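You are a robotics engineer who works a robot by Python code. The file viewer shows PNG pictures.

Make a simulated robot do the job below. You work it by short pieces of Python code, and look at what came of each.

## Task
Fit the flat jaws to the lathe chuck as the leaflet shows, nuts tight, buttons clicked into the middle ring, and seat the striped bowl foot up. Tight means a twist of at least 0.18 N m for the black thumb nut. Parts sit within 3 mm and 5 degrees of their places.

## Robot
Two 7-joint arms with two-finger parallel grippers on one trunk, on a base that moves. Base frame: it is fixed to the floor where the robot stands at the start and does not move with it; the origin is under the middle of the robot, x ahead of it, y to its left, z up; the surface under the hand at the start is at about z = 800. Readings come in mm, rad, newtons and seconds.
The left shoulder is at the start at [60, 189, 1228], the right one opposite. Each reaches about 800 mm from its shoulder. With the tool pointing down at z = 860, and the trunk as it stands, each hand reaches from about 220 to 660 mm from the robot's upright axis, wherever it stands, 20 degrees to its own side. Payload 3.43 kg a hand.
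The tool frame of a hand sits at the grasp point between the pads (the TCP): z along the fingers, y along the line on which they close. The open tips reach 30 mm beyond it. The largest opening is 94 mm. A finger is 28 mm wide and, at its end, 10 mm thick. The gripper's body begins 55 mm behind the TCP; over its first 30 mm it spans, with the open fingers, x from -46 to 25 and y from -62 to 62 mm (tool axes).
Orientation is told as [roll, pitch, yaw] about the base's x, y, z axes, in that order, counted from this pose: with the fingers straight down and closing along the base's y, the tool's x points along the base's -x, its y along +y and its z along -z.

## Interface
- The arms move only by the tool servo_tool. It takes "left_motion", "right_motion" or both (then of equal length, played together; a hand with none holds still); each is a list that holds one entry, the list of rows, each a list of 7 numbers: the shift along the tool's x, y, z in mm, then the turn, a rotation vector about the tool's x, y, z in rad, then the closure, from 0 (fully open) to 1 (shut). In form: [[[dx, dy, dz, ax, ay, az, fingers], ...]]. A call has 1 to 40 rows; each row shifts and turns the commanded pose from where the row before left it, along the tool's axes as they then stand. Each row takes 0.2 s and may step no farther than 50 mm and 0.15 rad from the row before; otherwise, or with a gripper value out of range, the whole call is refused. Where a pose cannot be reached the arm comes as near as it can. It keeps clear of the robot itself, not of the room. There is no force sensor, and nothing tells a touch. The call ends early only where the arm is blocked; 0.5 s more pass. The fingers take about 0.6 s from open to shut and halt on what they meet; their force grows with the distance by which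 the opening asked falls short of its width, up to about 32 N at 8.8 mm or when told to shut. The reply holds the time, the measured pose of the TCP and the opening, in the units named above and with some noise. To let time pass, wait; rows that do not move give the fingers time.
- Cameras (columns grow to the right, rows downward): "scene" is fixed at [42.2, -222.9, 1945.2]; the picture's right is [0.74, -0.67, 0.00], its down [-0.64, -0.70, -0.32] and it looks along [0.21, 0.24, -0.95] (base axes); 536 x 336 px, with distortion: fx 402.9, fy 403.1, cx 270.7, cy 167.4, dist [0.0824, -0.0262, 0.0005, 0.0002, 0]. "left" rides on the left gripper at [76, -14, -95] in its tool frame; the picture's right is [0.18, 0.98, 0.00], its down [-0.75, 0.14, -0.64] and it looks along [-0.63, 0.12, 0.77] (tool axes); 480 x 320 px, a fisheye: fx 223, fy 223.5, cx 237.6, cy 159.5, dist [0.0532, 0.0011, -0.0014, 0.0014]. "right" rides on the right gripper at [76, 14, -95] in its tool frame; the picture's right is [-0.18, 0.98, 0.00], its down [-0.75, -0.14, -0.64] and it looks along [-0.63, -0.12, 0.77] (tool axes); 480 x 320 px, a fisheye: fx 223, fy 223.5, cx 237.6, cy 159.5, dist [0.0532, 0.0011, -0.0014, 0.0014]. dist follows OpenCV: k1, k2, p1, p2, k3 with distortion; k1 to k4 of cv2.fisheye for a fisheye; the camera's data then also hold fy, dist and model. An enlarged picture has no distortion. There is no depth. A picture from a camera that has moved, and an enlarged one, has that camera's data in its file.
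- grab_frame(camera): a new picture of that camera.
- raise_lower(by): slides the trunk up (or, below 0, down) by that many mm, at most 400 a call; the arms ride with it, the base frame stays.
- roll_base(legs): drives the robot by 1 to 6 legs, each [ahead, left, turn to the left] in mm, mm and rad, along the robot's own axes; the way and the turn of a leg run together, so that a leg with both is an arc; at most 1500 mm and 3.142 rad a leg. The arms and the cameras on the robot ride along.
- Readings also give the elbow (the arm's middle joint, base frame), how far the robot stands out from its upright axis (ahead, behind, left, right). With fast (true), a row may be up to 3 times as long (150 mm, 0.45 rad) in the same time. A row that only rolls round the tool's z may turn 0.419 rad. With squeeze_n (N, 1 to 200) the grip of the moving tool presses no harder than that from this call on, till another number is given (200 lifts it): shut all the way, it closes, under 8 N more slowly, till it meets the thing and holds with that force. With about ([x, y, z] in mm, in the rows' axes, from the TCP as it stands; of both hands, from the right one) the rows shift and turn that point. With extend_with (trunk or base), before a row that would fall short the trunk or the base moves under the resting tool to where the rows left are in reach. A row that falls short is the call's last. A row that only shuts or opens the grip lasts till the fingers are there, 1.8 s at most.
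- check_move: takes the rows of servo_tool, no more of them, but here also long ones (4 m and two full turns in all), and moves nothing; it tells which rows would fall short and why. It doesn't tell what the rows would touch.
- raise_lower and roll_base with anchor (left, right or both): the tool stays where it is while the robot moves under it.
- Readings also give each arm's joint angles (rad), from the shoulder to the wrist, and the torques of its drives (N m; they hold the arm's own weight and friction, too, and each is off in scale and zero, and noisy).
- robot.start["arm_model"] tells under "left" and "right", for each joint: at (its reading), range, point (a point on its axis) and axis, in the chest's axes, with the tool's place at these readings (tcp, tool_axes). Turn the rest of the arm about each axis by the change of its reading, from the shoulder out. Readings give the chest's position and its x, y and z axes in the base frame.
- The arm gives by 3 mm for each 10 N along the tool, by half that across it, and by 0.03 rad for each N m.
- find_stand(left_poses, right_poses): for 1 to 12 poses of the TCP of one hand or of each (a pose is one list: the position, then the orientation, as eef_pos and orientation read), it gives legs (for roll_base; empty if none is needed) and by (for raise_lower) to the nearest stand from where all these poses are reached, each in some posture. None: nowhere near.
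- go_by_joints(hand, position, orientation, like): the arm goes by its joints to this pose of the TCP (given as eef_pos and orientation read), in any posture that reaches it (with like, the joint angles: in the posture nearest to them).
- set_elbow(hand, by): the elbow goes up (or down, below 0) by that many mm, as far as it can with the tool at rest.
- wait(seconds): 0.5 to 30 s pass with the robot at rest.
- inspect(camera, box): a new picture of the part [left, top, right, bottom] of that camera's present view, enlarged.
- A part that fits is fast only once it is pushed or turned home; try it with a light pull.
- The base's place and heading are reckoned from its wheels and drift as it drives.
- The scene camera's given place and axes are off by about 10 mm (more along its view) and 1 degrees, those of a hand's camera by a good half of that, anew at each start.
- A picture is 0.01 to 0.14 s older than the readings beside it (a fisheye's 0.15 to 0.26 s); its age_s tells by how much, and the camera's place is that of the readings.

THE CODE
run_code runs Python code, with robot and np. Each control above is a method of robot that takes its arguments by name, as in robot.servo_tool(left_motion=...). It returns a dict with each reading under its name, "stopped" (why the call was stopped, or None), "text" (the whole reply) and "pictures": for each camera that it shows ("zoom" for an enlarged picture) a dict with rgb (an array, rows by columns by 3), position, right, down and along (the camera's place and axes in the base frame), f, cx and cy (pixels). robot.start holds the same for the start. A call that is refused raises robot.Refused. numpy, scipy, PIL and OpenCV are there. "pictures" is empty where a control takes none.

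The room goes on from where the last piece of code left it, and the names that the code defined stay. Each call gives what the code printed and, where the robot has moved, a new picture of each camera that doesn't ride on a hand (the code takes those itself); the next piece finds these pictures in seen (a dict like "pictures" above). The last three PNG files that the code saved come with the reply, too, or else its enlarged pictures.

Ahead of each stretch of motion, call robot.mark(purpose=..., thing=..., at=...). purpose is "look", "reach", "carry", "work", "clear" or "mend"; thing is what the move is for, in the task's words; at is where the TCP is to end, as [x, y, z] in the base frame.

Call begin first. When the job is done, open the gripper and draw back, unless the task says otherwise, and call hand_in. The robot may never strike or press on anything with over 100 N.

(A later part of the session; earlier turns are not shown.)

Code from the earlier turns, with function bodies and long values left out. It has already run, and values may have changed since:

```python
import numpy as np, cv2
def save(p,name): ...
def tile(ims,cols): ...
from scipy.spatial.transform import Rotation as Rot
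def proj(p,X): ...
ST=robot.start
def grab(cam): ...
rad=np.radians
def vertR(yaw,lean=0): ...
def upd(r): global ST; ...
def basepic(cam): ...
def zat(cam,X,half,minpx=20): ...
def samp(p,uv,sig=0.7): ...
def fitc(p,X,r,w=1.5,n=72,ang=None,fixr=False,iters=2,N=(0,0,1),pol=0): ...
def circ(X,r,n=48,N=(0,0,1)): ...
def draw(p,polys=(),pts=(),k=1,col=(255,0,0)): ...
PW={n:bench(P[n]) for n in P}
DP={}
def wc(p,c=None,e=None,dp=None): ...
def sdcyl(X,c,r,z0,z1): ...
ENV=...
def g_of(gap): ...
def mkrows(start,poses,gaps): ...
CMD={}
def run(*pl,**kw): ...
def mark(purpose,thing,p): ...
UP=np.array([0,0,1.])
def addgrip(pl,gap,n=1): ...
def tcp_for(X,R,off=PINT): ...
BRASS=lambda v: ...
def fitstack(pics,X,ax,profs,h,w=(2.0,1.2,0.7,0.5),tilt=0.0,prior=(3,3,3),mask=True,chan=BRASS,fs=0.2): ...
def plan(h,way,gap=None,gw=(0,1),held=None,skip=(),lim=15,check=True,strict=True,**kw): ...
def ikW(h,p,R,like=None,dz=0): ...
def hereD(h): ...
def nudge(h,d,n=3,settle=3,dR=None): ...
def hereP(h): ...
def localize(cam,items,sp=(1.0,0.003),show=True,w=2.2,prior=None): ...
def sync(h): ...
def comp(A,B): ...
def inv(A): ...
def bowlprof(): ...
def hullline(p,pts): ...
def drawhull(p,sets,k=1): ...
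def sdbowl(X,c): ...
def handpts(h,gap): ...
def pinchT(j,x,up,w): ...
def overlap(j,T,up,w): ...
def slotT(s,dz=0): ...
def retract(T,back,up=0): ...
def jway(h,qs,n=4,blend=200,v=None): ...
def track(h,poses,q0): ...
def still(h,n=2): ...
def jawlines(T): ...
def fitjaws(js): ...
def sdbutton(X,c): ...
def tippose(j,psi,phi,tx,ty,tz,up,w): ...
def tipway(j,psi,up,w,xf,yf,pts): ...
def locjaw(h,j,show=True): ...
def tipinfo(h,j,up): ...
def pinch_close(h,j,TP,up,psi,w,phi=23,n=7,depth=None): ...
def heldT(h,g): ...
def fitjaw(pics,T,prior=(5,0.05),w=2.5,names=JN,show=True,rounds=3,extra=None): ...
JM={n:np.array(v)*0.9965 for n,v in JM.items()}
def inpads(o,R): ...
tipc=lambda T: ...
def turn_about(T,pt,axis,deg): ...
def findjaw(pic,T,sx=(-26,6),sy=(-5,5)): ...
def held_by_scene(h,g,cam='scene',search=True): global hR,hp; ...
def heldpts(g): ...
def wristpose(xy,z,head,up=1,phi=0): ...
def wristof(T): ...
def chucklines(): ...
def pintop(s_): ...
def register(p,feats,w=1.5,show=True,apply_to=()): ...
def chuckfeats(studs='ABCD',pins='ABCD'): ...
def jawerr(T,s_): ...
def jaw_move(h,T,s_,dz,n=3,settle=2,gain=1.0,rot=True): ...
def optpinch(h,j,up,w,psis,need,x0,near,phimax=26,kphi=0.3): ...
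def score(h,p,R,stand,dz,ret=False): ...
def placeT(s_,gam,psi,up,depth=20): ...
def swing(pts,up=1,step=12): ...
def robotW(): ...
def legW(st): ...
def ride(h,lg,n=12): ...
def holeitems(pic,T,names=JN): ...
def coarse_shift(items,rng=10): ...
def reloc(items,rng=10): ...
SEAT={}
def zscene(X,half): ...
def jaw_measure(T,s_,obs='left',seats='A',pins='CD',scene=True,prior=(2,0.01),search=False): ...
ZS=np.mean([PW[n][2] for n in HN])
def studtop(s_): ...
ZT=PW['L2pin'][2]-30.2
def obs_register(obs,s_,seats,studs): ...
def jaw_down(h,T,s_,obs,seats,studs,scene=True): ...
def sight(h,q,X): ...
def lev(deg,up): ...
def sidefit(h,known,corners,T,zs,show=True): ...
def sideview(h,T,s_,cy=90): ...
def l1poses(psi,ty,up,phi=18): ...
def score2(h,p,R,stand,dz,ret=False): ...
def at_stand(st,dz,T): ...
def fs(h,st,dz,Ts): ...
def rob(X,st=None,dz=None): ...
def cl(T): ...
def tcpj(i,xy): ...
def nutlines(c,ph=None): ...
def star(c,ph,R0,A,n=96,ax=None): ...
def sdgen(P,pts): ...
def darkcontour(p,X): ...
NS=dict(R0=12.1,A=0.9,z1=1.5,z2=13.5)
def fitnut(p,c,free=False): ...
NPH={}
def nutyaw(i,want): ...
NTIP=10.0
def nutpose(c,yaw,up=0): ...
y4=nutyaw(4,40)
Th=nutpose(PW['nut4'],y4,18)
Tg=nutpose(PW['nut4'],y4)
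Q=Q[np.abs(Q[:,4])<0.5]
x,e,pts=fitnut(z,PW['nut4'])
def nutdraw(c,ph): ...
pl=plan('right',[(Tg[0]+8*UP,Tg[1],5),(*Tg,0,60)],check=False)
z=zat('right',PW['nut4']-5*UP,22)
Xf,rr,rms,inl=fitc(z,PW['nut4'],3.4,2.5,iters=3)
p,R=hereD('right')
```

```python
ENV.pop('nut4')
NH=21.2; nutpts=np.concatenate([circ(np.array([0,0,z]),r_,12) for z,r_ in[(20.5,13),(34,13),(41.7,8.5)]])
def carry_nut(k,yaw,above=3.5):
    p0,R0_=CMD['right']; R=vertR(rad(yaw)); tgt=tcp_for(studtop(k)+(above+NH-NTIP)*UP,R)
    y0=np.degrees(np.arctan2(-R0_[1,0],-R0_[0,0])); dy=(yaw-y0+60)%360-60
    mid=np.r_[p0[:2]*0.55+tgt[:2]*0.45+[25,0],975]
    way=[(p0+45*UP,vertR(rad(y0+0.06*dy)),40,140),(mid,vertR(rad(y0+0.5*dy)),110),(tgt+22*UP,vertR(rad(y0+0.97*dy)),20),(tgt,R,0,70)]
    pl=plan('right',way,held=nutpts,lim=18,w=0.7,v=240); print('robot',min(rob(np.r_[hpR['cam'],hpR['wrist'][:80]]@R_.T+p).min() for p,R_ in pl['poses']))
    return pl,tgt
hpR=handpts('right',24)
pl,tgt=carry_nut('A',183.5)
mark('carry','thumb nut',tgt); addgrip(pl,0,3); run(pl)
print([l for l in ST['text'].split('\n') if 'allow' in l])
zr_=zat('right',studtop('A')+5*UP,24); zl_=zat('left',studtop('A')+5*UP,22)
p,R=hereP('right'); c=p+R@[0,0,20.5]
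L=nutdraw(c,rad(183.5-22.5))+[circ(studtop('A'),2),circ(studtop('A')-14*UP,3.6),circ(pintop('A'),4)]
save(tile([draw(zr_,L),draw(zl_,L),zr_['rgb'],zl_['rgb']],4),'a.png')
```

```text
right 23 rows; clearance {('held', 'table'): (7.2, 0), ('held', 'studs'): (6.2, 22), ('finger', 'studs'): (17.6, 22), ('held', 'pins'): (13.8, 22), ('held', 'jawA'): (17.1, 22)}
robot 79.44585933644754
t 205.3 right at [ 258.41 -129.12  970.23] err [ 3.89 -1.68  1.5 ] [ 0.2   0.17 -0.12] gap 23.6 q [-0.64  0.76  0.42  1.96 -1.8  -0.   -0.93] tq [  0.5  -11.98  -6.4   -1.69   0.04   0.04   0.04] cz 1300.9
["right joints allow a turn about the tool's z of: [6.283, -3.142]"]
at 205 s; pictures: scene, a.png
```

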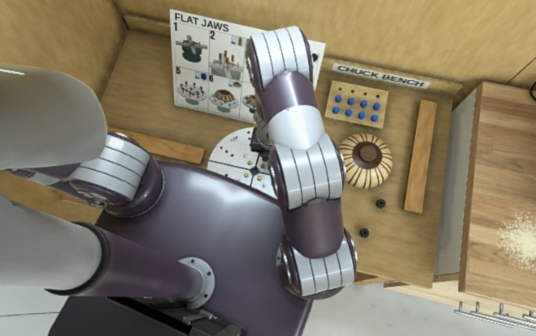

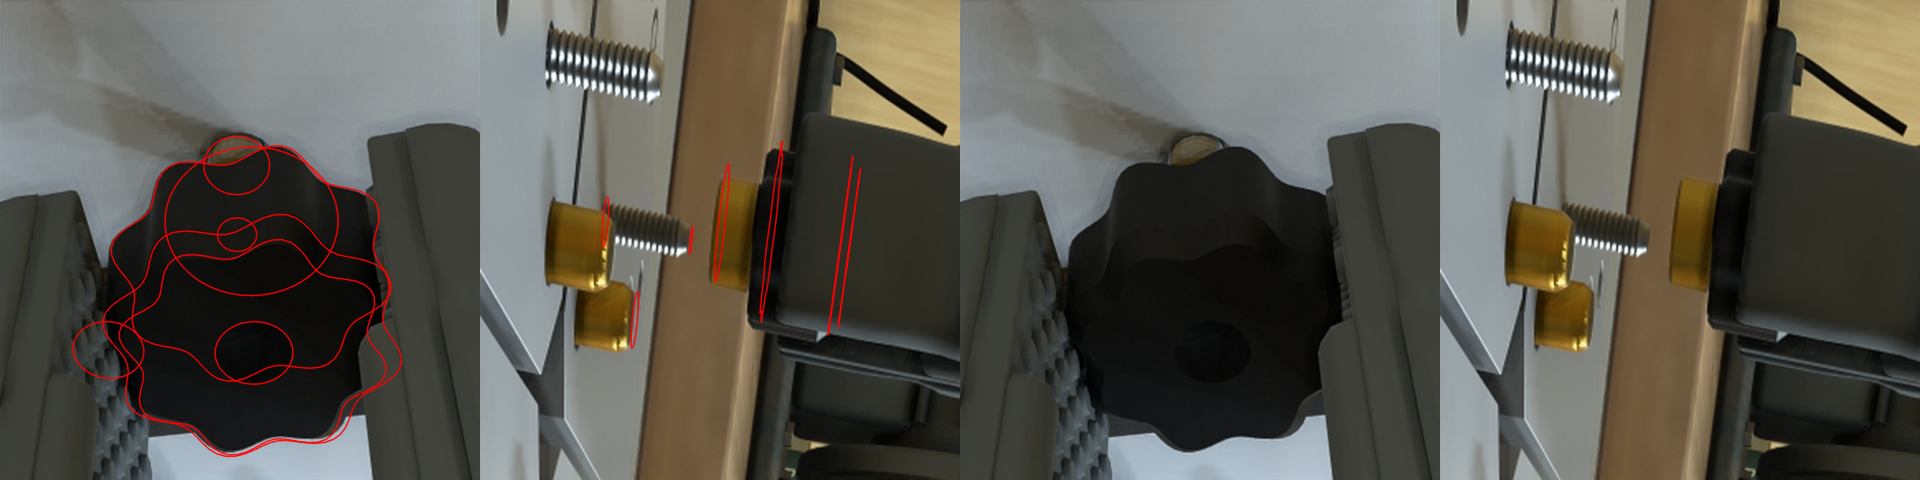

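```python
STUDP=[[(-13,2.75),(-1.0,2.75),(0,2.0)]]; PINTP=[[(-8.3,5),(-1,5),(0,4)]]; COLP=[[(0,8.1),(0.5,8.5),(7,8.5)]]
def shiftpic(p,X,Xf):
    d=proj(wc(p),Xf)[0]-proj(wc(p),X)[0]; p['cx']+=d[0]; p['cy']+=d[1]; return d
def reg_left(z,pins='ABCD',show=False):
    "shift the side view onto the pins"
    q=wc(z); ds=[]
    for k in pins:
        X=pintop(k); uv=proj(q,X)[0]
        if not(35<uv[0]<z['rgb'].shape[1]-20 and 40<uv[1]<z['rgb'].shape[0]-40): continue
        Xc,a,ims,inl=fitstack([z],X,UP,PINTP,'left',w=(2.,1.2,0.6),mask=False,chan=BRASS); ds.append(proj(q,Xc)[0]-uv)
        if show: print(k,Xc-X,inl)
    d=np.median(ds,0); z['cx']+=d[0]; z['cy']+=d[1]; return d
def ringitems(cam,ks,hide=None):
    items=[]
    for k in ks:
        for ns in(['h1','h2','h3'],['h4','h5','h6']):
            X=np.array([SEAT[k][0]+SEAT[k][1]@np.r_[JM[n],0] for n in ns]); b=wc(basepic(cam)); uv=proj(b,X)
            d=X-b['position']; cs=(d@b['along'])/np.linalg.norm(d,axis=1)
            if cs.min()>0.72 and (uv[:,1]>8).all() and (uv[:,1]<215).all(): items+=holeitems(zat(cam,X,8),SEAT[k],ns)
    return items
it=ringitems('right','ABCD'); ob=localize('right',it,sp=(1.2,0.002),w=2.2)
zr_=zat('right',studtop('A')+5*UP,24); zl_=zat('left',studtop('A')+2*UP,22); print(reg_left(zl_,show=True))
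Xs,a,im1,inl=fitstack([zl_],studtop('A'),UP,STUDP,'left',w=(1.2,0.8,0.6),mask=False,chan='any'); print('stud',Xs-studtop('A'),inl)
p,R=hereD('right'); c=p+R@[0,0,20.5]; Xf,rr,rms,inl=fitc(zr_,c,3.4,1.5,iters=3); print('hole in tool',R.T@(Xf-p),rr,inl)
Xn,a,im2,inl=fitstack([zl_],Xf-NH*UP,UP,COLP,'left',w=(2.,1.2,0.6),mask=False,chan=BRASS); print('collar',Xn-studtop('A'),inl,'own',Xf-NH*UP-studtop('A'))
save(tile([draw(zr_,nutdraw(Xf,rad(183.5-22.5))+[circ(studtop('A')-14*UP,3.6)]),im1[0],im2[0],grab('right')['rgb']],4),'a.png')
```

```text
right loc n=17 [-1.04  0.11 -1.17] [-0.22  0.06  0.07] maxres 4.0 r [4.34 4.33 4.32 4.33 4.33 4.32 4.33 4.36 4.25 4.27 4.27 4.27 4.27 4.27 4.31 4.31 4.31] true-cmd [ 3.1  -0.98  0.33]
A [ 0.48 -2.14 -0.39] 0.6951219512195121
D [ 0.29 -2.43 -0.5 ] 0.7553191489361702
[-1.43  0.58]
stud [ 0.51 -1.7  -0.46] 0.7564102564102564
hole in tool [-0.59  0.1  20.5 ] 3.373620295465329 0.9583333333333334
collar [ 2.03 -2.2   2.96] 0.7075471698113207 own [ 2.41 -1.44  3.33]
at 205 s; pictures: a.png
```

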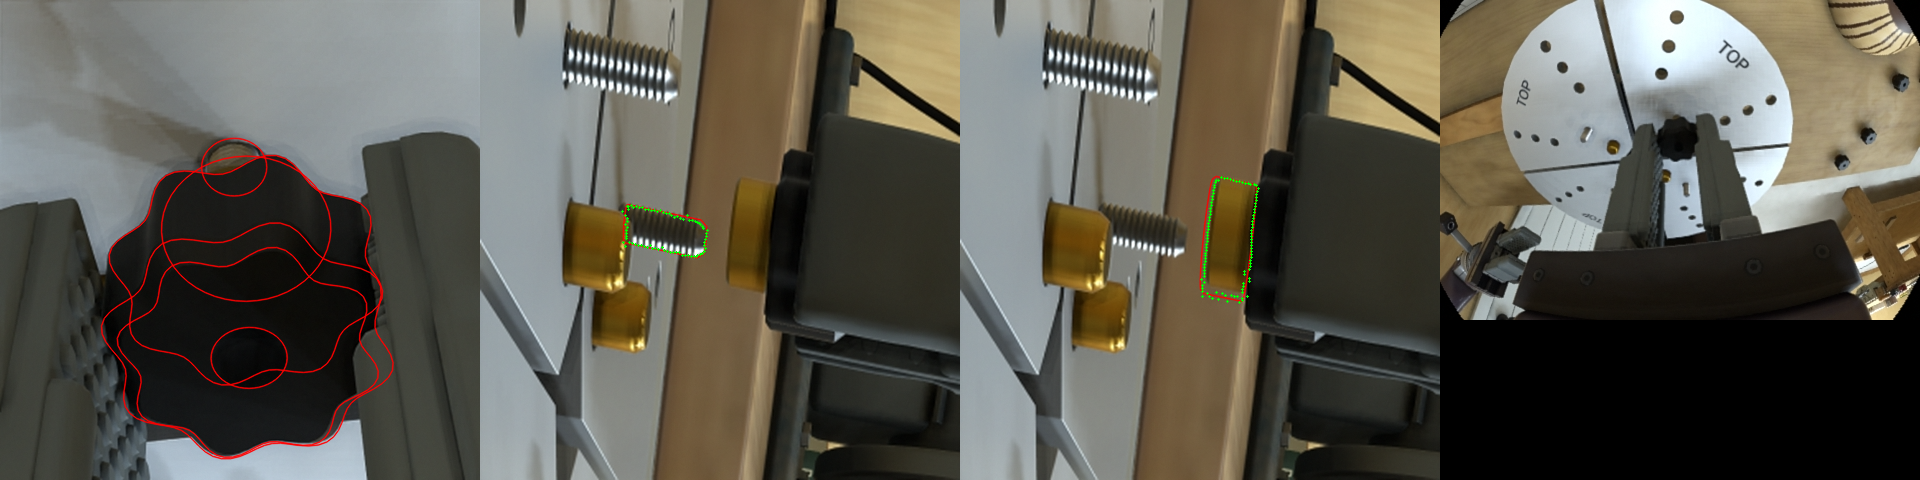

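```python
COLP=[[(0,7.6),(0.4,7.95),(7,7.95)]]
PINVIS={'A':'AD','D':'D','B':'BC','C':'C'}
def meas_nut(k,zt=20.5,show=True,it_k='ABCD'):
    it=ringitems('right',it_k); localize('right',it,sp=(1.2,0.002),w=2.2,show=show)
    p,R=hereD('right'); c=p+R@[0,0,zt]; zr_=zat('right',c+R@[0,0,8],22); zl_=zat('left',studtop(k)+2*UP,22); reg_left(zl_)
    Xf,rr,rms,inl=fitc(zr_,c,3.4,1.5,iters=3); own=Xf-NH*UP-studtop(k)
    Xn,a,im2,inl2=fitstack([zl_],Xf-NH*UP,UP,COLP,'left',w=(2.,1.2,0.6),mask=False,chan=BRASS,prior=(1,1,3))
    v=studtop(k)-wc(zl_)['position']; v[2]=0; v/=np.linalg.norm(v); n=np.array([-v[1],v[0],0]); d=Xn-studtop(k)
    print('own',own,'(r %.2f in %.2f)'%(rr,inl),'tool',R.T@(Xf-p),'| side: across %.2f (own %.2f) z %.2f inl %.2f'%(d@n,own@n,d[2],inl2))
    yaw=np.arctan2(-R[1,0],-R[0,0]); save(tile([draw(zr_,nutdraw(Xf,yaw-rad(22.5))[:4]),im2[0],zl_['rgb']],3),'a.png')
    e=own+n*(d@n-own@n)*0.5; e[2]=d[2]; return e
nudge('right',[-2.35,1.4,-1.8],n=2,settle=2)
e=meas_nut('A'); print(e)
```

```text
t 206.2 right at [ 254.9  -127.97  967.64] err [ 2.73 -1.92  0.71] [ 0.11  0.04 -0.14] gap 23.6 q [-0.65  0.73  0.47  1.94 -1.8  -0.   -0.92] tq [  0.67 -11.95  -6.73  -1.48   0.05   0.02   0.02] cz 1300.9
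asked [-2.35  1.4  -1.8 ] moved [-3.51  1.15 -2.59]
right loc n=14 [0.33 0.5  0.07] [-0.17  0.11  0.11] maxres 3.2 r [4.34 4.33 4.32 4.33 4.33 4.32 4.33 4.32 4.25 4.27 4.27 4.25 4.26 4.26] true-cmd [ 2.06 -0.84  0.46]
own [-0.94  0.09  1.66] (r 3.39 in 0.94) tool [-0.59  0.1  20.5 ] | side: across -0.70 (own -0.89) z 2.13 inl 0.78
[-0.85  0.11  2.13]
at 206 s; pictures: scene, a.png
```

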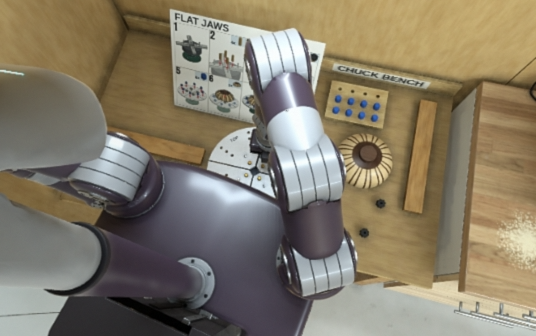

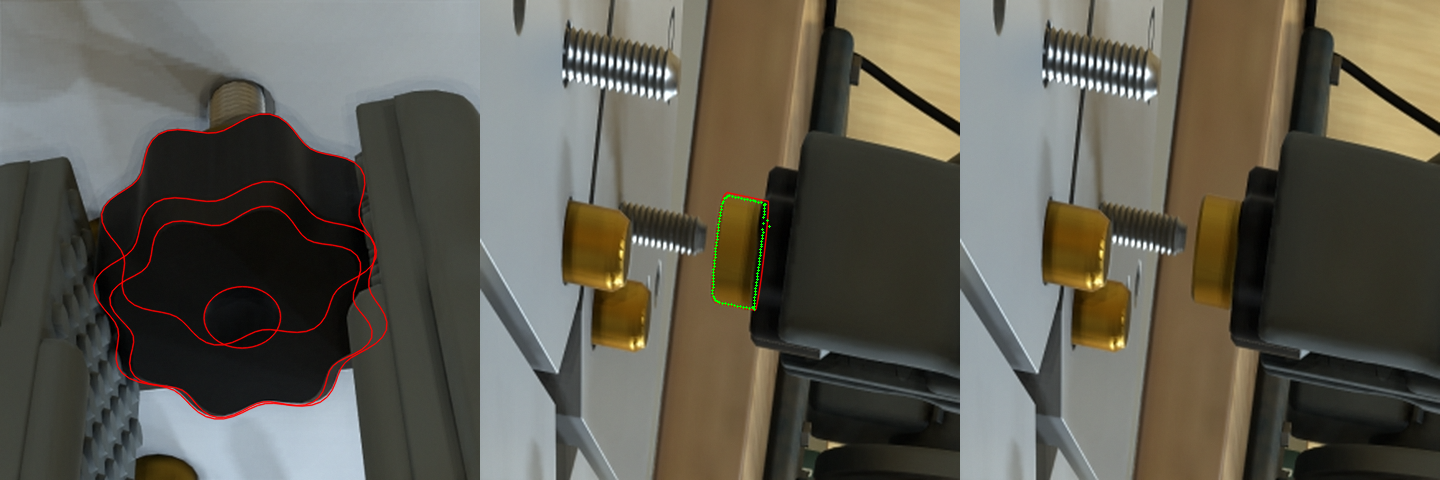

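```python
t0=np.array(ST['right_joint torques'])
p,R=CMD['right']; poses=[(p+[0.7,-0.1,-0.8],R),(p+[0.7,-0.1,-2.2],R),(p+[0.7,-0.1,-3.6],R),(p+[0.7,-0.1,-5.0],R)]
pl=dict(h='right',rows=mkrows((p,R),poses,0),end=poses[-1],gap=0); addgrip(pl,0,2); run(pl); print(np.array(ST['right_joint torques'])-t0)
e=meas_nut('A'); print(e)
```

```text
t 207.5 right at [ 254.47 -127.64  962.85] err [ 1.6  -1.49  0.92] [ 0.11 -0.09 -0.07] gap 23.6 q [-0.65  0.73  0.51  1.9  -1.8  -0.   -0.92] tq [  0.23 -11.84  -6.16  -1.26   0.05  -0.12  -0.03] cz 1300.9
[-0.44  0.11  0.57  0.22  0.   -0.14 -0.05]
right loc n=14 [ 0.46  0.68 -0.35] [-0.23  0.17  0.04] maxres 3.4 r [4.34 4.33 4.32 4.33 4.33 4.32 4.32 4.3  4.24 4.26 4.26 4.26 4.27 4.27] true-cmd [ 1.65 -0.53  0.15]
own [-0.65  0.29 -3.65] (r 3.40 in 0.94) tool [-0.61  0.1  20.5 ] | side: across -0.09 (own -0.56) z -3.44 inl 0.69
[-0.42  0.34 -3.44]
at 208 s; pictures: scene, a.png
```

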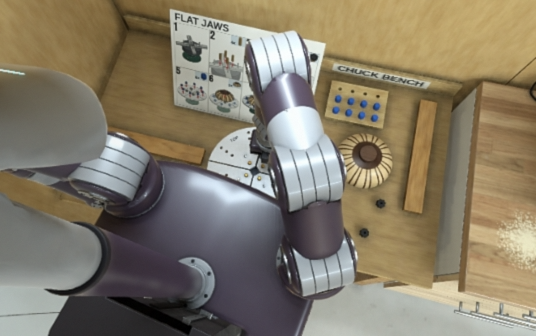

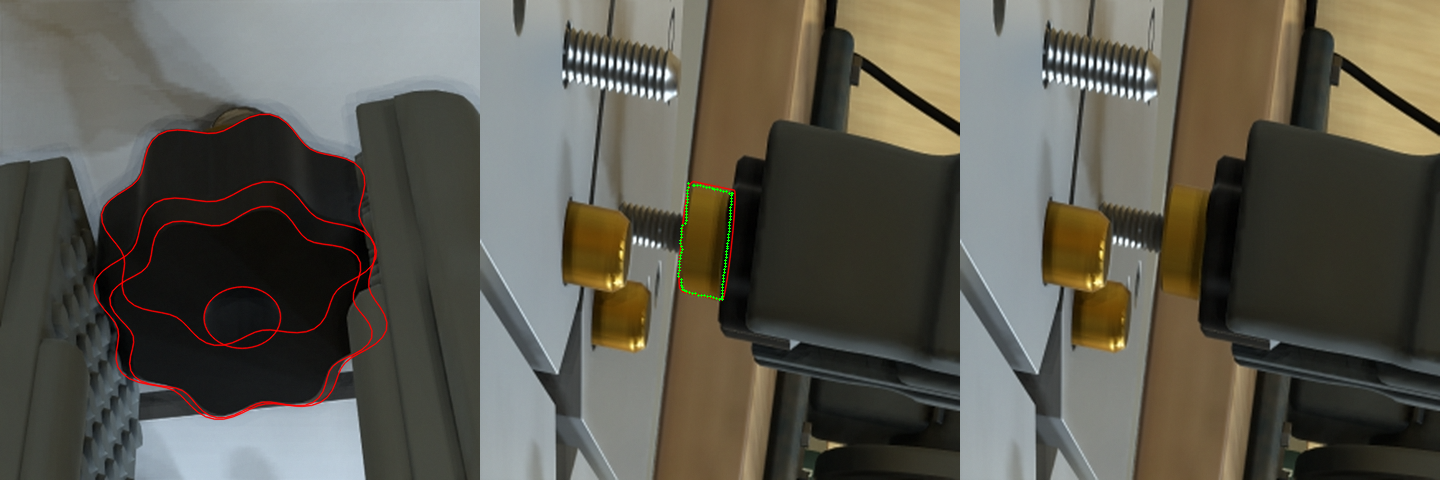

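```python
t0=np.array(ST['right_joint torques'])
nudge('right',[0.15,-0.15,-3.0],n=2,settle=2); print(np.array(ST['right_joint torques'])-t0)
e=meas_nut('A'); print(e)
```

```text
t 208.4 right at [ 254.87 -127.39  960.27] err [ 1.85 -1.09  1.34] [ 0.02  0.03 -0.17] gap 23.6 q [-0.65  0.72  0.53  1.88 -1.8   0.   -0.92] tq [ -0.24 -11.2   -6.21  -0.86   0.02  -0.37   0.  ] cz 1300.9
asked [ 0.15 -0.15 -3.  ] moved [ 0.4   0.25 -2.58]
[-0.47  0.64 -0.05  0.4  -0.03 -0.25  0.03]
right loc n=14 [ 0.21  0.5  -0.31] [-0.12  0.07  0.12] maxres 3.5 r [4.34 4.33 4.32 4.33 4.33 4.33 4.32 4.32 4.25 4.26 4.27 4.27 4.27 4.27] true-cmd [ 1.48 -0.32  0.43]
own [-0.64  0.33 -6.37] (r 3.41 in 0.96) tool [-0.59  0.1  20.5 ] | side: across -0.21 (own -0.55) z -5.70 inl 0.96
[-0.48  0.37 -5.7 ]
at 208 s; pictures: scene, a.png
```

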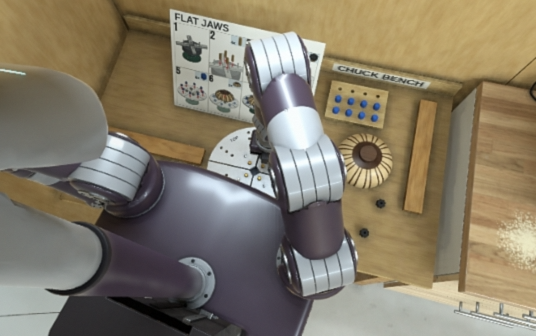

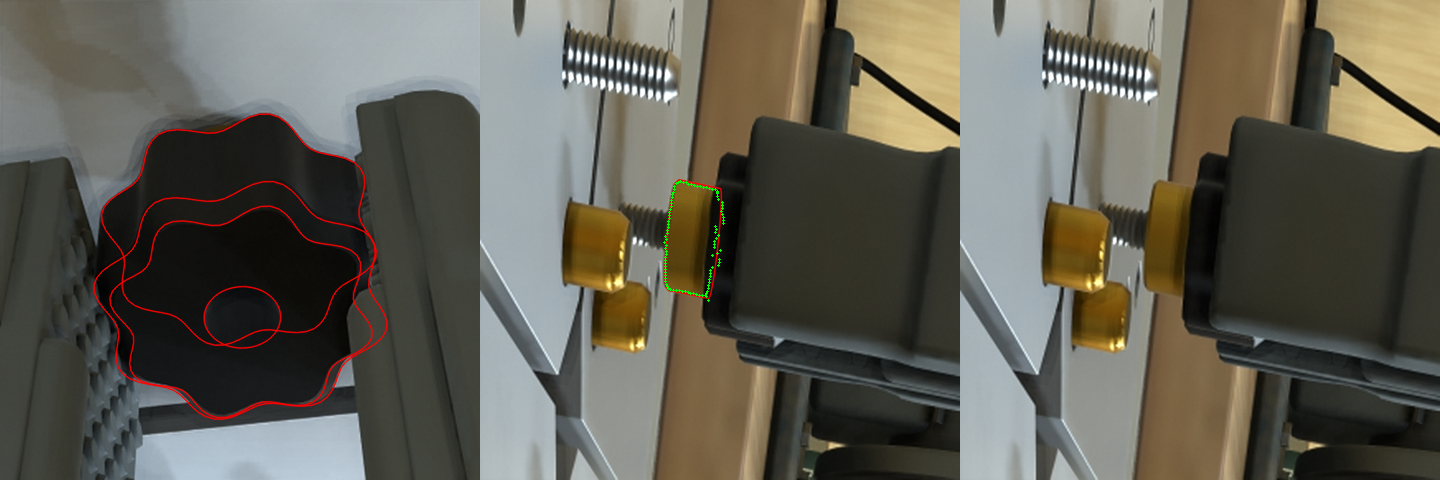

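```python
t0=np.array(ST['right_joint torques'])
nudge('right',[0,0,-2.2],n=2,settle=2); print(np.array(ST['right_joint torques'])-t0)
e=meas_nut('A'); print(e)
```

```text
t 209.3 right at [ 255.52 -129.13  957.74] err [ 2.5  -2.83  1.01] [ 0.23  0.18 -0.05] gap 23.6 q [-0.65  0.72  0.55  1.86 -1.8  -0.   -0.93] tq [  0.77 -11.54  -6.84  -0.77   0.03   0.21   0.  ] cz 1300.9
asked [ 0.   0.  -2.2] moved [ 0.64 -1.74 -2.53]
[ 1.01 -0.34 -0.63  0.09  0.01  0.58  0.  ]
right loc n=14 [ 0.44  0.8  -0.23] [-0.13 -0.03  0.02] maxres 3.5 r [4.34 4.33 4.32 4.33 4.33 4.32 4.32 4.29 4.25 4.27 4.27 4.26 4.26 4.26] true-cmd [ 2.19 -1.15  0.32]
own [ 0.02 -0.44 -8.68] (r 3.41 in 0.92) tool [-0.62  0.09 20.5 ] | side: across 0.01 (own -0.08) z -9.27 inl 0.83
[ 0.06 -0.43 -9.27]
at 209 s; pictures: scene, a.png
```

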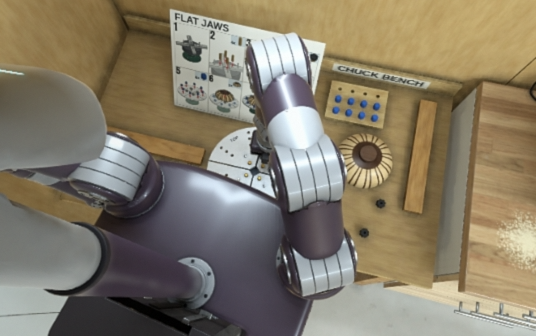

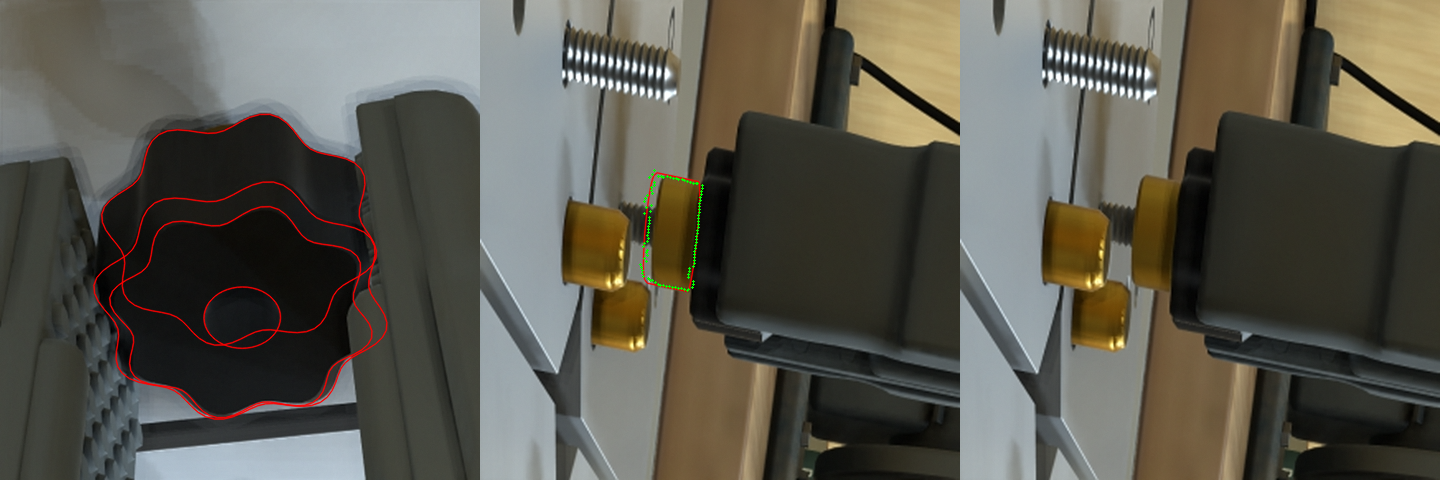

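```python
COLP=[[(0,7.6),(0.4,7.9),(6,7.9)]]
t0=np.array(ST['right_joint torques'])
nudge('right',[0,0.2,-2.5],n=2,settle=2); print(np.array(ST['right_joint torques'])-t0)
e=meas_nut('A'); print(e)
```

```text
t 210.2 right at [ 255.17 -128.58  955.57] err [ 2.15 -2.48  1.35] [ 0.15  0.17 -0.06] gap 23.6 q [-0.65  0.72  0.56  1.85 -1.8  -0.01 -0.93] tq [  0.99 -10.61  -5.4   -0.94   0.02   0.33   0.  ] cz 1301.0
asked [ 0.   0.2 -2.5] moved [-0.34  0.55 -2.17]
[ 0.22  0.93  1.44 -0.17 -0.01  0.12  0.  ]
right loc n=14 [0.47 0.9  0.31] [-0.08  0.08  0.04] maxres 3.7 r [4.34 4.33 4.33 4.34 4.33 4.33 4.33 4.31 4.25 4.26 4.26 4.26 4.27 4.26] true-cmd [ 2.09 -0.9   1.05]
own [  0.12   0.03 -10.45] (r 3.40 in 0.92) tool [-0.4   0.09 20.5 ] | side: across 0.21 (own 0.12) z -10.12 inl 0.63
[  0.16   0.04 -10.12]
at 210 s; pictures: scene, a.png
```

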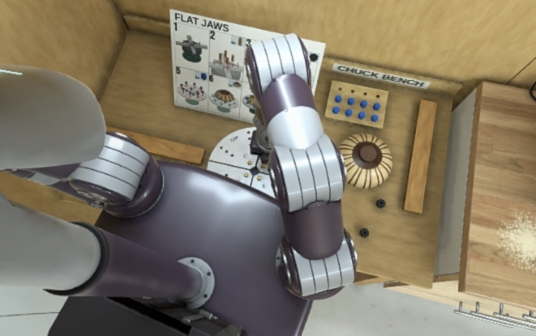

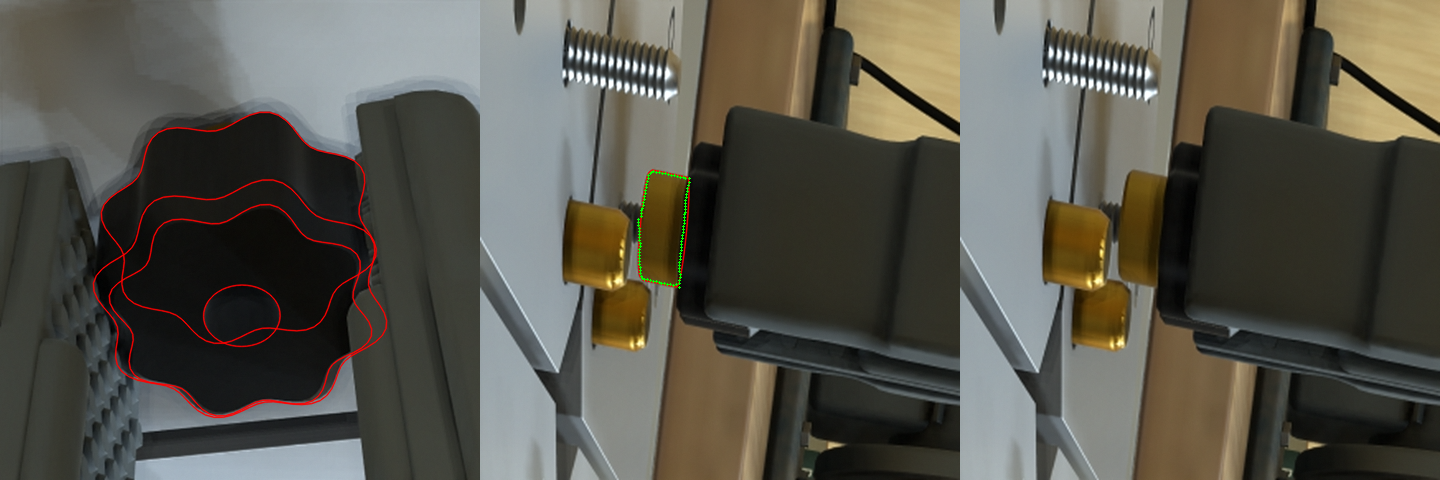

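```python
def rollrows(ang,gap,dz=0,step=0.41,ease=True):
    n=int(np.ceil(abs(ang)/step+ (1 if ease and abs(ang)>0.9 else 0))); w=np.ones(n)
    if ease and n>2: w[0]=w[-1]=0.5
    w/=w.sum(); return [[0,0,float(dz*k),0,0,float(ang*k),g_of(gap)] for k in w]
def dorows(h,rows,gap,**kw):
    p,R=CMD[h]
    for r in rows: p=p+R@np.array(r[:3]); R=R@Rot.from_rotvec(r[3:6]).as_matrix()
    return run(dict(h=h,rows=rows,end=(p,R),gap=gap),**kw)
rows=rollrows(2*np.pi,0,dz=1.2)+[[0,0,0,0,0,0,1]]
print(len(rows),robot.check_move(right_motion=[rows])['text'])
mark('work','thumb nut',CMD['right'][0]-4*UP)
try: dorows('right',rows,0)
except robot.Refused as ex: print('refused',ex)
else:
    print([l for l in ST['text'].split('\n') if 'allow' in l]); e=meas_nut('A')
```

```text
18 every row is in reach
t 214.0 right at [ 255.83 -128.35  956.32] err [ 2.81 -2.26  3.3 ] [0.15 0.02 0.12] gap 23.6 q [-0.65  0.72  0.56  1.85  1.41  0.    2.15] tq [  0.29 -10.34  -5.51  -0.61   0.13   0.     0.09] cz 1299.6
["right joints allow a turn about the tool's z of: [2.269, -6.283]"]
right loc n=14 [-1.45  0.71 -2.08] [-0.16  0.08  1.88] maxres 3.8 r [4.35 4.34 4.33 4.34 4.34 4.33 4.31 4.29 4.24 4.25 4.26 4.26 4.27 4.27] true-cmd [ 2.03 -0.84  1.22]
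own [  0.08   0.04 -11.48] (r 3.40 in 0.92) tool [-0.42  0.11 20.5 ] | side: across 0.24 (own 0.09) z -11.05 inl 0.73
at 214 s; pictures: scene, a.png
```

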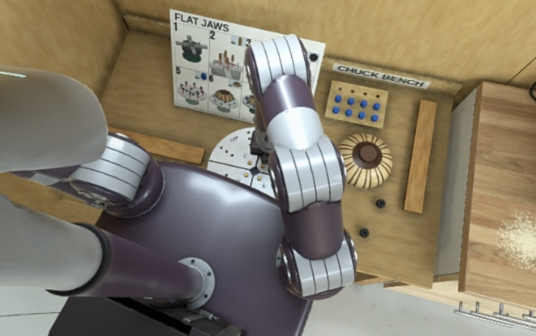

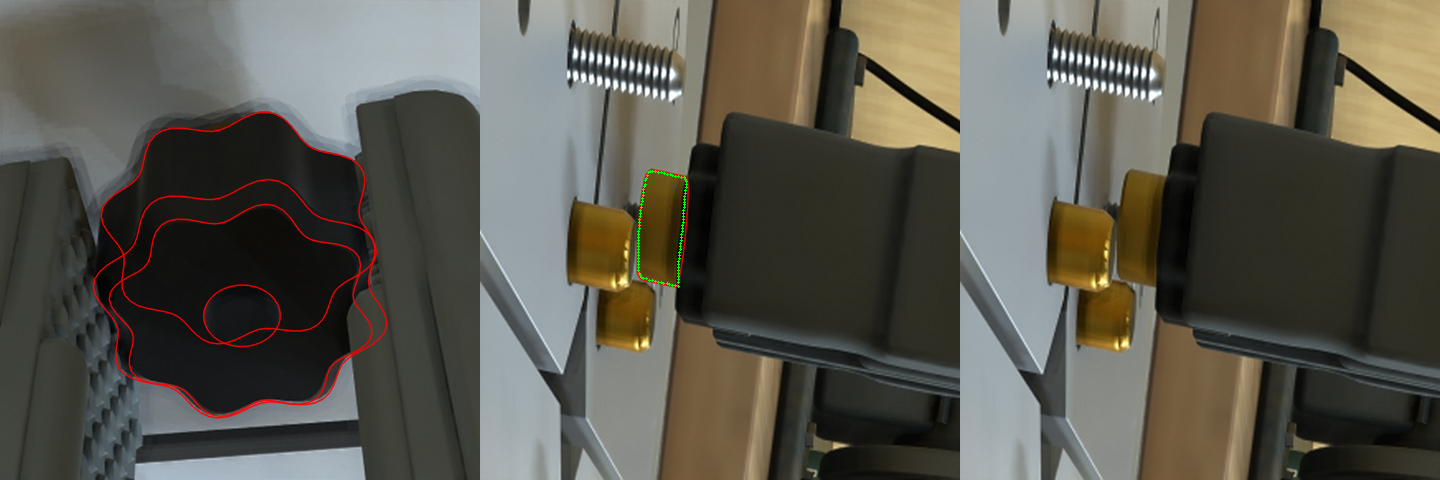

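```python
Z0=lambda gap,n=1:[[0,0,0,0,0,0,g_of(gap)]]*n
rows=rollrows(2.1,0,dz=0.3)+Z0(33,1)+rollrows(-14*np.pi/4,33,dz=-0.5)+Z0(33,1)
print(len(rows),robot.check_move(right_motion=[rows])['text'])
dorows('right',rows,33)
print([l for l in ST['text'].split('\n') if 'allow' in l]); e=meas_nut('A')
```

```text
37 every row is in reach
t 221.8 right at [ 255.15 -128.16  953.66] err [ 2.13 -2.06  0.43] [-0.05  0.02  0.28] gap 33.2 q [-0.65  0.73  0.55  1.85 -2.77  0.   -2.57] tq [  0.58 -11.21  -6.9   -1.53   0.05  -0.06   0.01] cz 1299.6
["right joints allow a turn about the tool's z of: [6.283, -0.524]"]
right loc n=4 [-0.47 -4.28 -5.19] [-0.04 -0.05  1.61] maxres 15.0 r [3.94 3.96 4.3  4.16] true-cmd [-1.69 -4.35 -4.96]
own [ -2.8   -3.6  -17.46] (r 3.44 in 0.97) tool [-0.43 -0.04 20.5 ] | side: across -5.93 (own -3.56) z -16.82 inl 0.69
at 222 s; pictures: scene, a.png
```

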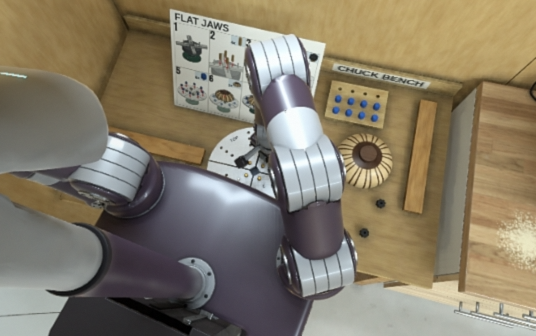

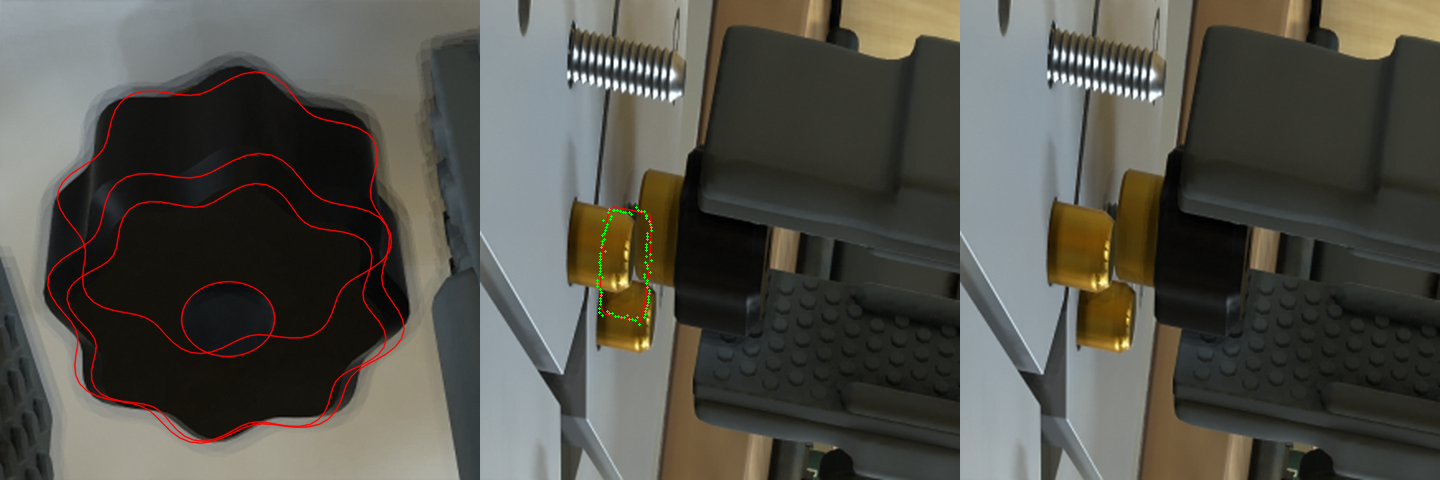

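```python
def nut_z(k,z0,save_=True):
    zl_=zat('left',studtop(k)-4*UP,20); reg_left(zl_,pins=[p_ for p_ in PINVIS[k]])
    Xn,a,im,inl=fitstack([zl_],studtop(k)+z0*UP,UP,COLP,'left',w=(1.,0.7,0.5),mask=False,chan=BRASS,prior=(0.2,0.2,2))
    print('gap under collar %.2f'%(Xn[2]-ZS-10),'inl %.2f'%inl)
    if save_: save(tile([draw(zl_,[circ(studtop(k)-14.15*UP,7.9)]),im[0]],2),'b.png')
    return Xn[2]-ZS-10
def tq(h='right',n=1):
    v=[ST[h+'_joint torques']]
    for i in range(n-1): upd(robot.wait(seconds=0.5)); v.append(ST[h+'_joint torques'])
    v=np.mean(v,0); return v[4].round(3),v[6].round(3)
rows=Z0(0,1)+rollrows(14*np.pi/4,0,dz=1.75)+Z0(0,2)
print(len(rows),robot.check_move(right_motion=[rows])['text'])
dorows('right',rows,0,squeeze_n=16); print(tq())
e=meas_nut('A'); nut_z('A',-13.2)
```

```text
31 every row is in reach
t 228.9 right at [ 255.2  -127.53  951.15] err [ 2.18 -1.44 -0.33] [ 0.3  -0.34 -0.38] gap 24.5 q [-0.65  0.71  0.59  1.83  2.76  0.01  2.9 ] tq [ 1.21 -9.52 -5.01 -0.99  0.08 -0.51  0.02] cz 1299.6
(np.float64(0.08), np.float64(0.02))
right loc n=9 [ 0.35  0.18 -0.28] [ 0.   -0.02  0.17] maxres 10.2 r [4.28 4.35 4.4  4.34 4.34 4.33 4.24 4.25 4.27] true-cmd [ 1.59 -0.85 -0.46]
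own [  0.58   0.75 -14.71] (r 3.43 in 1.00) tool [-0.6  -0.08 20.5 ] | side: across -0.90 (own 0.75) z -13.69 inl 0.75
gap under collar 0.36 inl 0.74
at 229 s; pictures: scene, a.png, b.png
```

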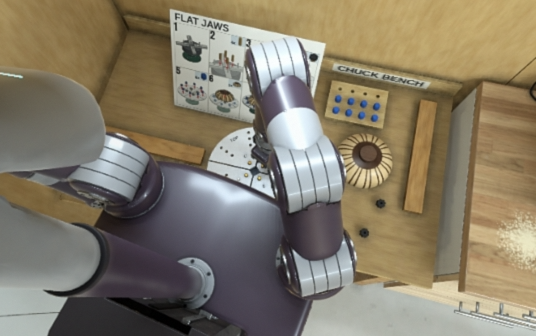

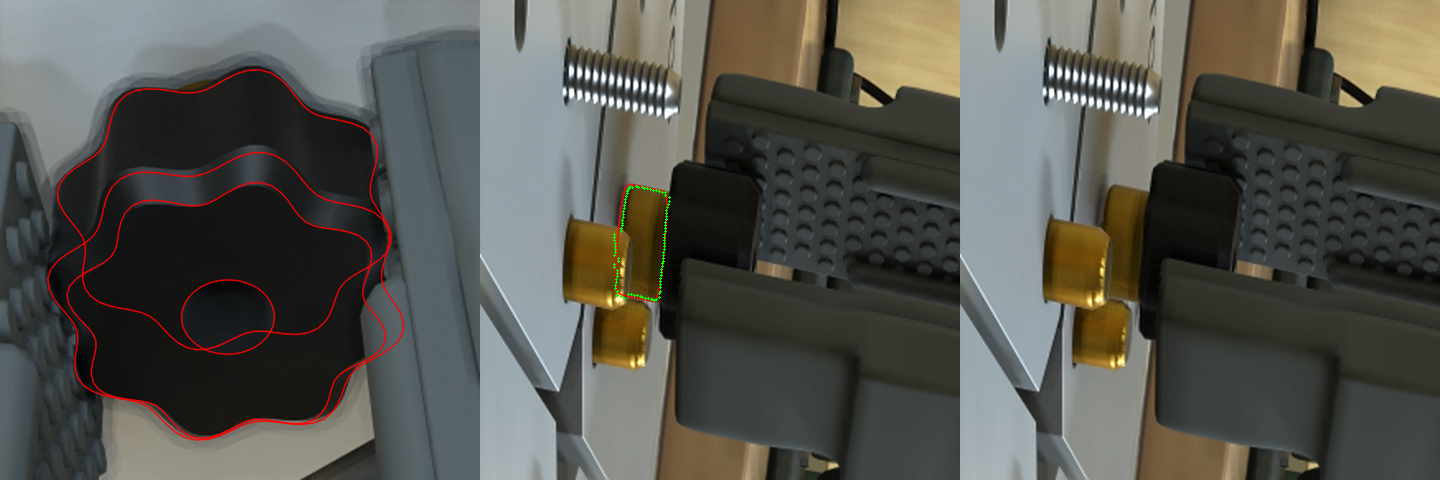

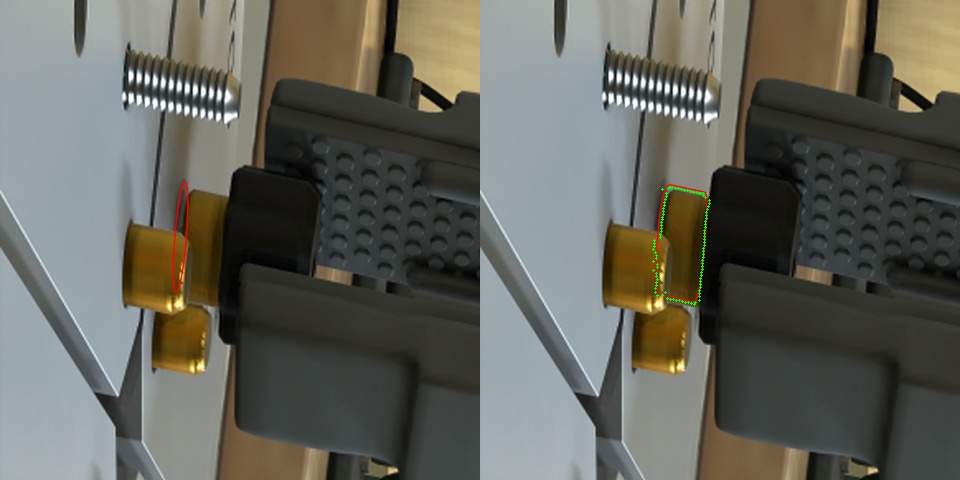

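```python
rows=Z0(33,1)+rollrows(-11*np.pi/4,33,dz=-0.3)+Z0(33,1)
dorows('right',rows,33,squeeze_n=200); print('free',tq())
dorows('right',Z0(0,1)+rollrows(2.0,0,dz=0.3)+Z0(0,1),0,squeeze_n=16); print(tq(),ST['right_finger_gap'])
def lobes(show=True):
    p,R=hereD('right'); c=p+R@[0,0,20.3]; z=zat('right',c+R@[0,0,6],20); Xf,rr,rms,inl=fitc(z,c,3.4,1.5,iters=3); yaw=np.arctan2(-R[1,0],-R[0,0]); q=wc(z)
    g=cv2.GaussianBlur(z['rgb'].astype(np.float32).mean(-1),(0,0),1.0); best=[]
    for d in np.arange(-22,23,1.):
        sc=0
        for zz,sel in((13,lambda Y:Y[:,0]>6),(1.5,lambda Y:Y[:,0]<-6)):
            a=star(Xf-zz*UP,yaw-rad(22.5)+rad(d),NS['R0']-0.35,NS['A'],192); b=star(Xf-zz*UP,yaw-rad(22.5)+rad(d),NS['R0']+0.35,NS['A'],192); Y=(a-p)@R; m=sel(Y)&(np.abs(Y[:,1])<8)
            sc+=np.nanmean((samp(z,proj(q,b[m]))-samp(z,proj(q,a[m]))).mean(-1))
        best.append((sc,d))
    d=max(best)[1]; print('nut lags the hand by %.0f deg'%d,'centre in tool',(R.T@(Xf-p))[:2])
    if show: save(draw(z,nutdraw(Xf,yaw-rad(22.5)+rad(d))[:4]),'a.png')
    return d
lobes()
```

```text
t 234.6 right at [ 255.29 -128.65  950.64] err [ 2.27 -2.56 -1.14] [-0.34 -0.07  0.15] gap 33.6 q [-0.65  0.73  0.57  1.84 -1.5   0.   -1.48] tq [  0.76 -11.56  -6.87  -1.41   0.13   0.     0.07] cz 1299.2
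free (np.float64(0.13), np.float64(0.07))
t 237.0 right at [ 254.62 -129.03  951.15] err [ 1.6  -2.93 -0.33] [-0.23  0.04 -0.39] gap 24.7 q [-0.65  0.73  0.57  1.84 -0.49  0.   -0.48] tq [  0.02 -11.94  -7.51  -2.11   0.04  -0.73   0.04] cz 1300.8
(np.float64(0.04), np.float64(0.04)) 24.7
nut lags the hand by 0 deg centre in tool [-1.66 -0.09]
at 237 s; pictures: scene, a.png
```

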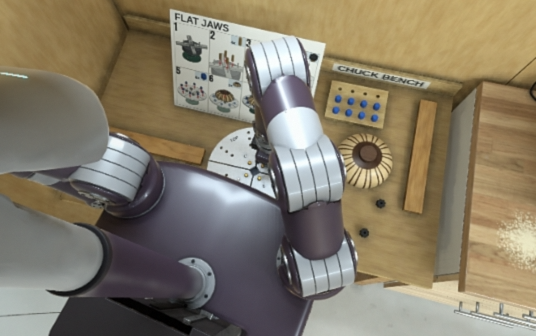

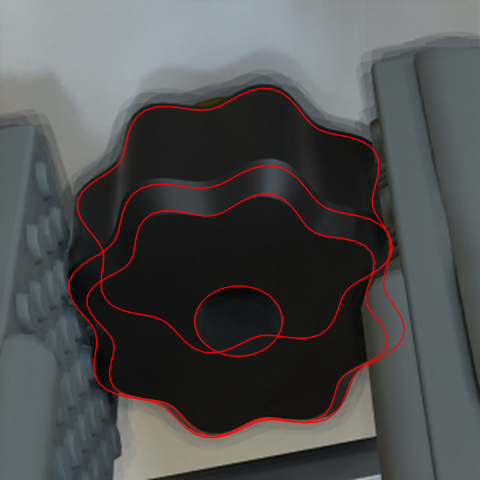

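```python
tot=2.0
for i in range(5):
    dorows('right',rollrows(1.0,0,dz=0.12,ease=False)+Z0(0,1),0); tot+=1.0; t5,t7=tq(); d=lobes(); print(tot,t5,t7,ST['right_finger_gap'])
    if d>4 or d<-4 or (t5+t7)/2>0.17 or ST['right_finger_gap']>25.2: break
```

```text
t 238.4 right at [ 254.24 -127.95  950.44] err [ 1.22 -1.85 -0.92] [-0.18 -0.03 -0.14] gap 24.7 q [-0.65  0.72  0.59  1.83  0.01  0.    0.01] tq [  0.94 -12.31  -6.77  -2.18   0.16  -0.37  -0.04] cz 1299.4
nut lags the hand by 0 deg centre in tool [-1.66 -0.12]
3.0 0.16 -0.04 24.7
t 239.3 right at [ 253.89 -126.52  950.12] err [ 0.87 -0.42 -1.12] [-0.06 -0.09  0.04] gap 24.7 q [-0.65  0.72  0.6   1.83  0.51  0.    0.52] tq [  0.89 -12.24  -6.73  -1.77  -0.02  -0.5    0.01] cz 1299.4
nut lags the hand by 0 deg centre in tool [-1.66 -0.12]
4.0 -0.02 0.01 24.7
t 240.2 right at [ 255.01 -126.66  950.07] err [ 1.99 -0.56 -1.05] [-0.01  0.11 -0.01] gap 24.6 q [-0.65  0.72  0.59  1.83  1.    0.    1.01] tq [  1.88 -12.3   -6.79  -1.36   0.03  -0.61  -0.01] cz 1299.7
nut lags the hand by 0 deg centre in tool [-1.64 -0.13]
5.0 0.03 -0.01 24.6
t 241.2 right at [ 256.2  -127.33  950.03] err [ 3.18 -1.24 -0.97] [0.12 0.02 0.14] gap 24.5 q [-0.65  0.72  0.59  1.83  1.5   0.    1.51] tq [  0.43 -11.39  -5.73  -1.03   0.24  -0.21   0.18] cz 1298.4
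nut lags the hand by 1 deg centre in tool [-1.61 -0.13]
6.0 0.24 0.18 24.5
at 241 s; pictures: scene, a.png
```

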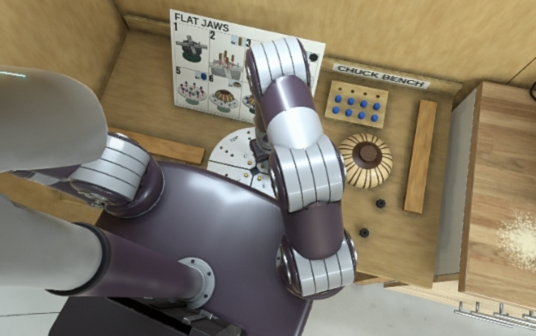

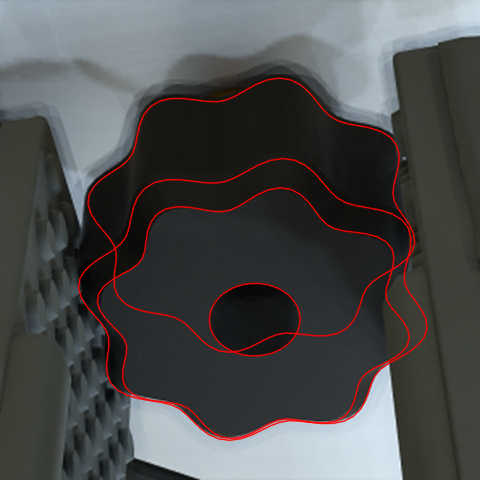

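```python
print(tq(n=3))
dorows('right',Z0(0,1)+rollrows(0.15,0,ease=False)+Z0(0,1),0,squeeze_n=200); print(tq(n=3),ST['right_finger_gap']); lobes()
```

```text
(np.float64(0.087), np.float64(0.08))
t 242.9 right at [ 255.52 -126.73  949.77] err [ 2.5  -0.63 -1.23] [ 0.06 -0.04  0.49] gap 24.1 q [-0.65  0.72  0.59  1.83  1.58  0.    1.58] tq [  1.18 -11.    -6.18  -1.34   0.27   0.17   0.27] cz 1298.4
(np.float64(0.247), np.float64(0.203)) 24.1
nut lags the hand by 1 deg centre in tool [-1.64 -0.13]
at 244 s; pictures: scene, a.png
```

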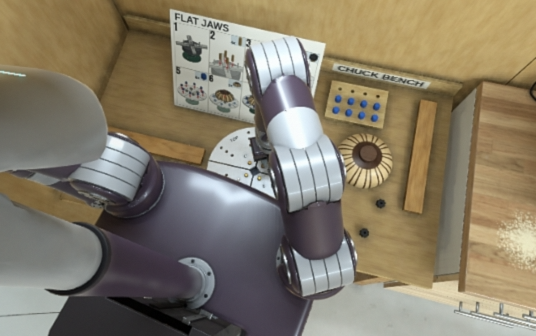

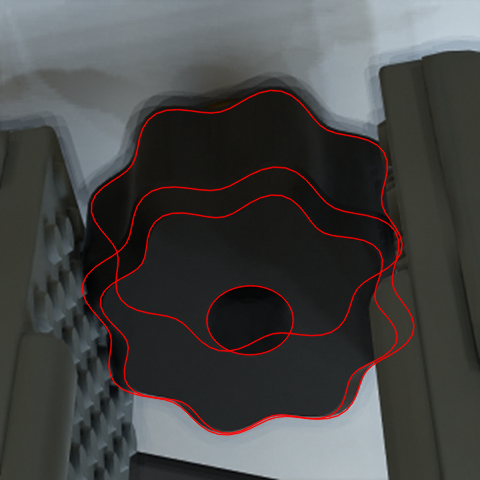

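```python
def tqs(n=3,h='right'):
    v=[ST[h+'_joint torques']]
    for i in range(n-1): upd(robot.wait(seconds=0.5)); v.append(ST[h+'_joint torques'])
    v=np.array(v); print('J5',v[:,4],'J7',v[:,6]); return (v[:,4].mean()-0.05+v[:,6].mean()-0.015)/2
dorows('right',rollrows(0.15,0,ease=False)+Z0(0,1),0); print(tqs(3),ST['right_finger_gap']); lobes()
```

```text
t 244.4 right at [ 255.57 -127.02  949.8 ] err [ 2.55 -0.92 -1.2 ] [0.09 0.08 0.65] gap 24.1 q [-0.65  0.72  0.59  1.83  1.65  0.    1.66] tq [  1.32 -11.96  -7.12  -1.26   0.48  -0.04   0.48] cz 1298.3
J5 [0.48 0.45 0.12] J7 [0.48 0.4  0.13]
0.3108333333333333 24.2
nut lags the hand by 0 deg centre in tool [-1.65 -0.08]
at 245 s; pictures: scene, a.png
```

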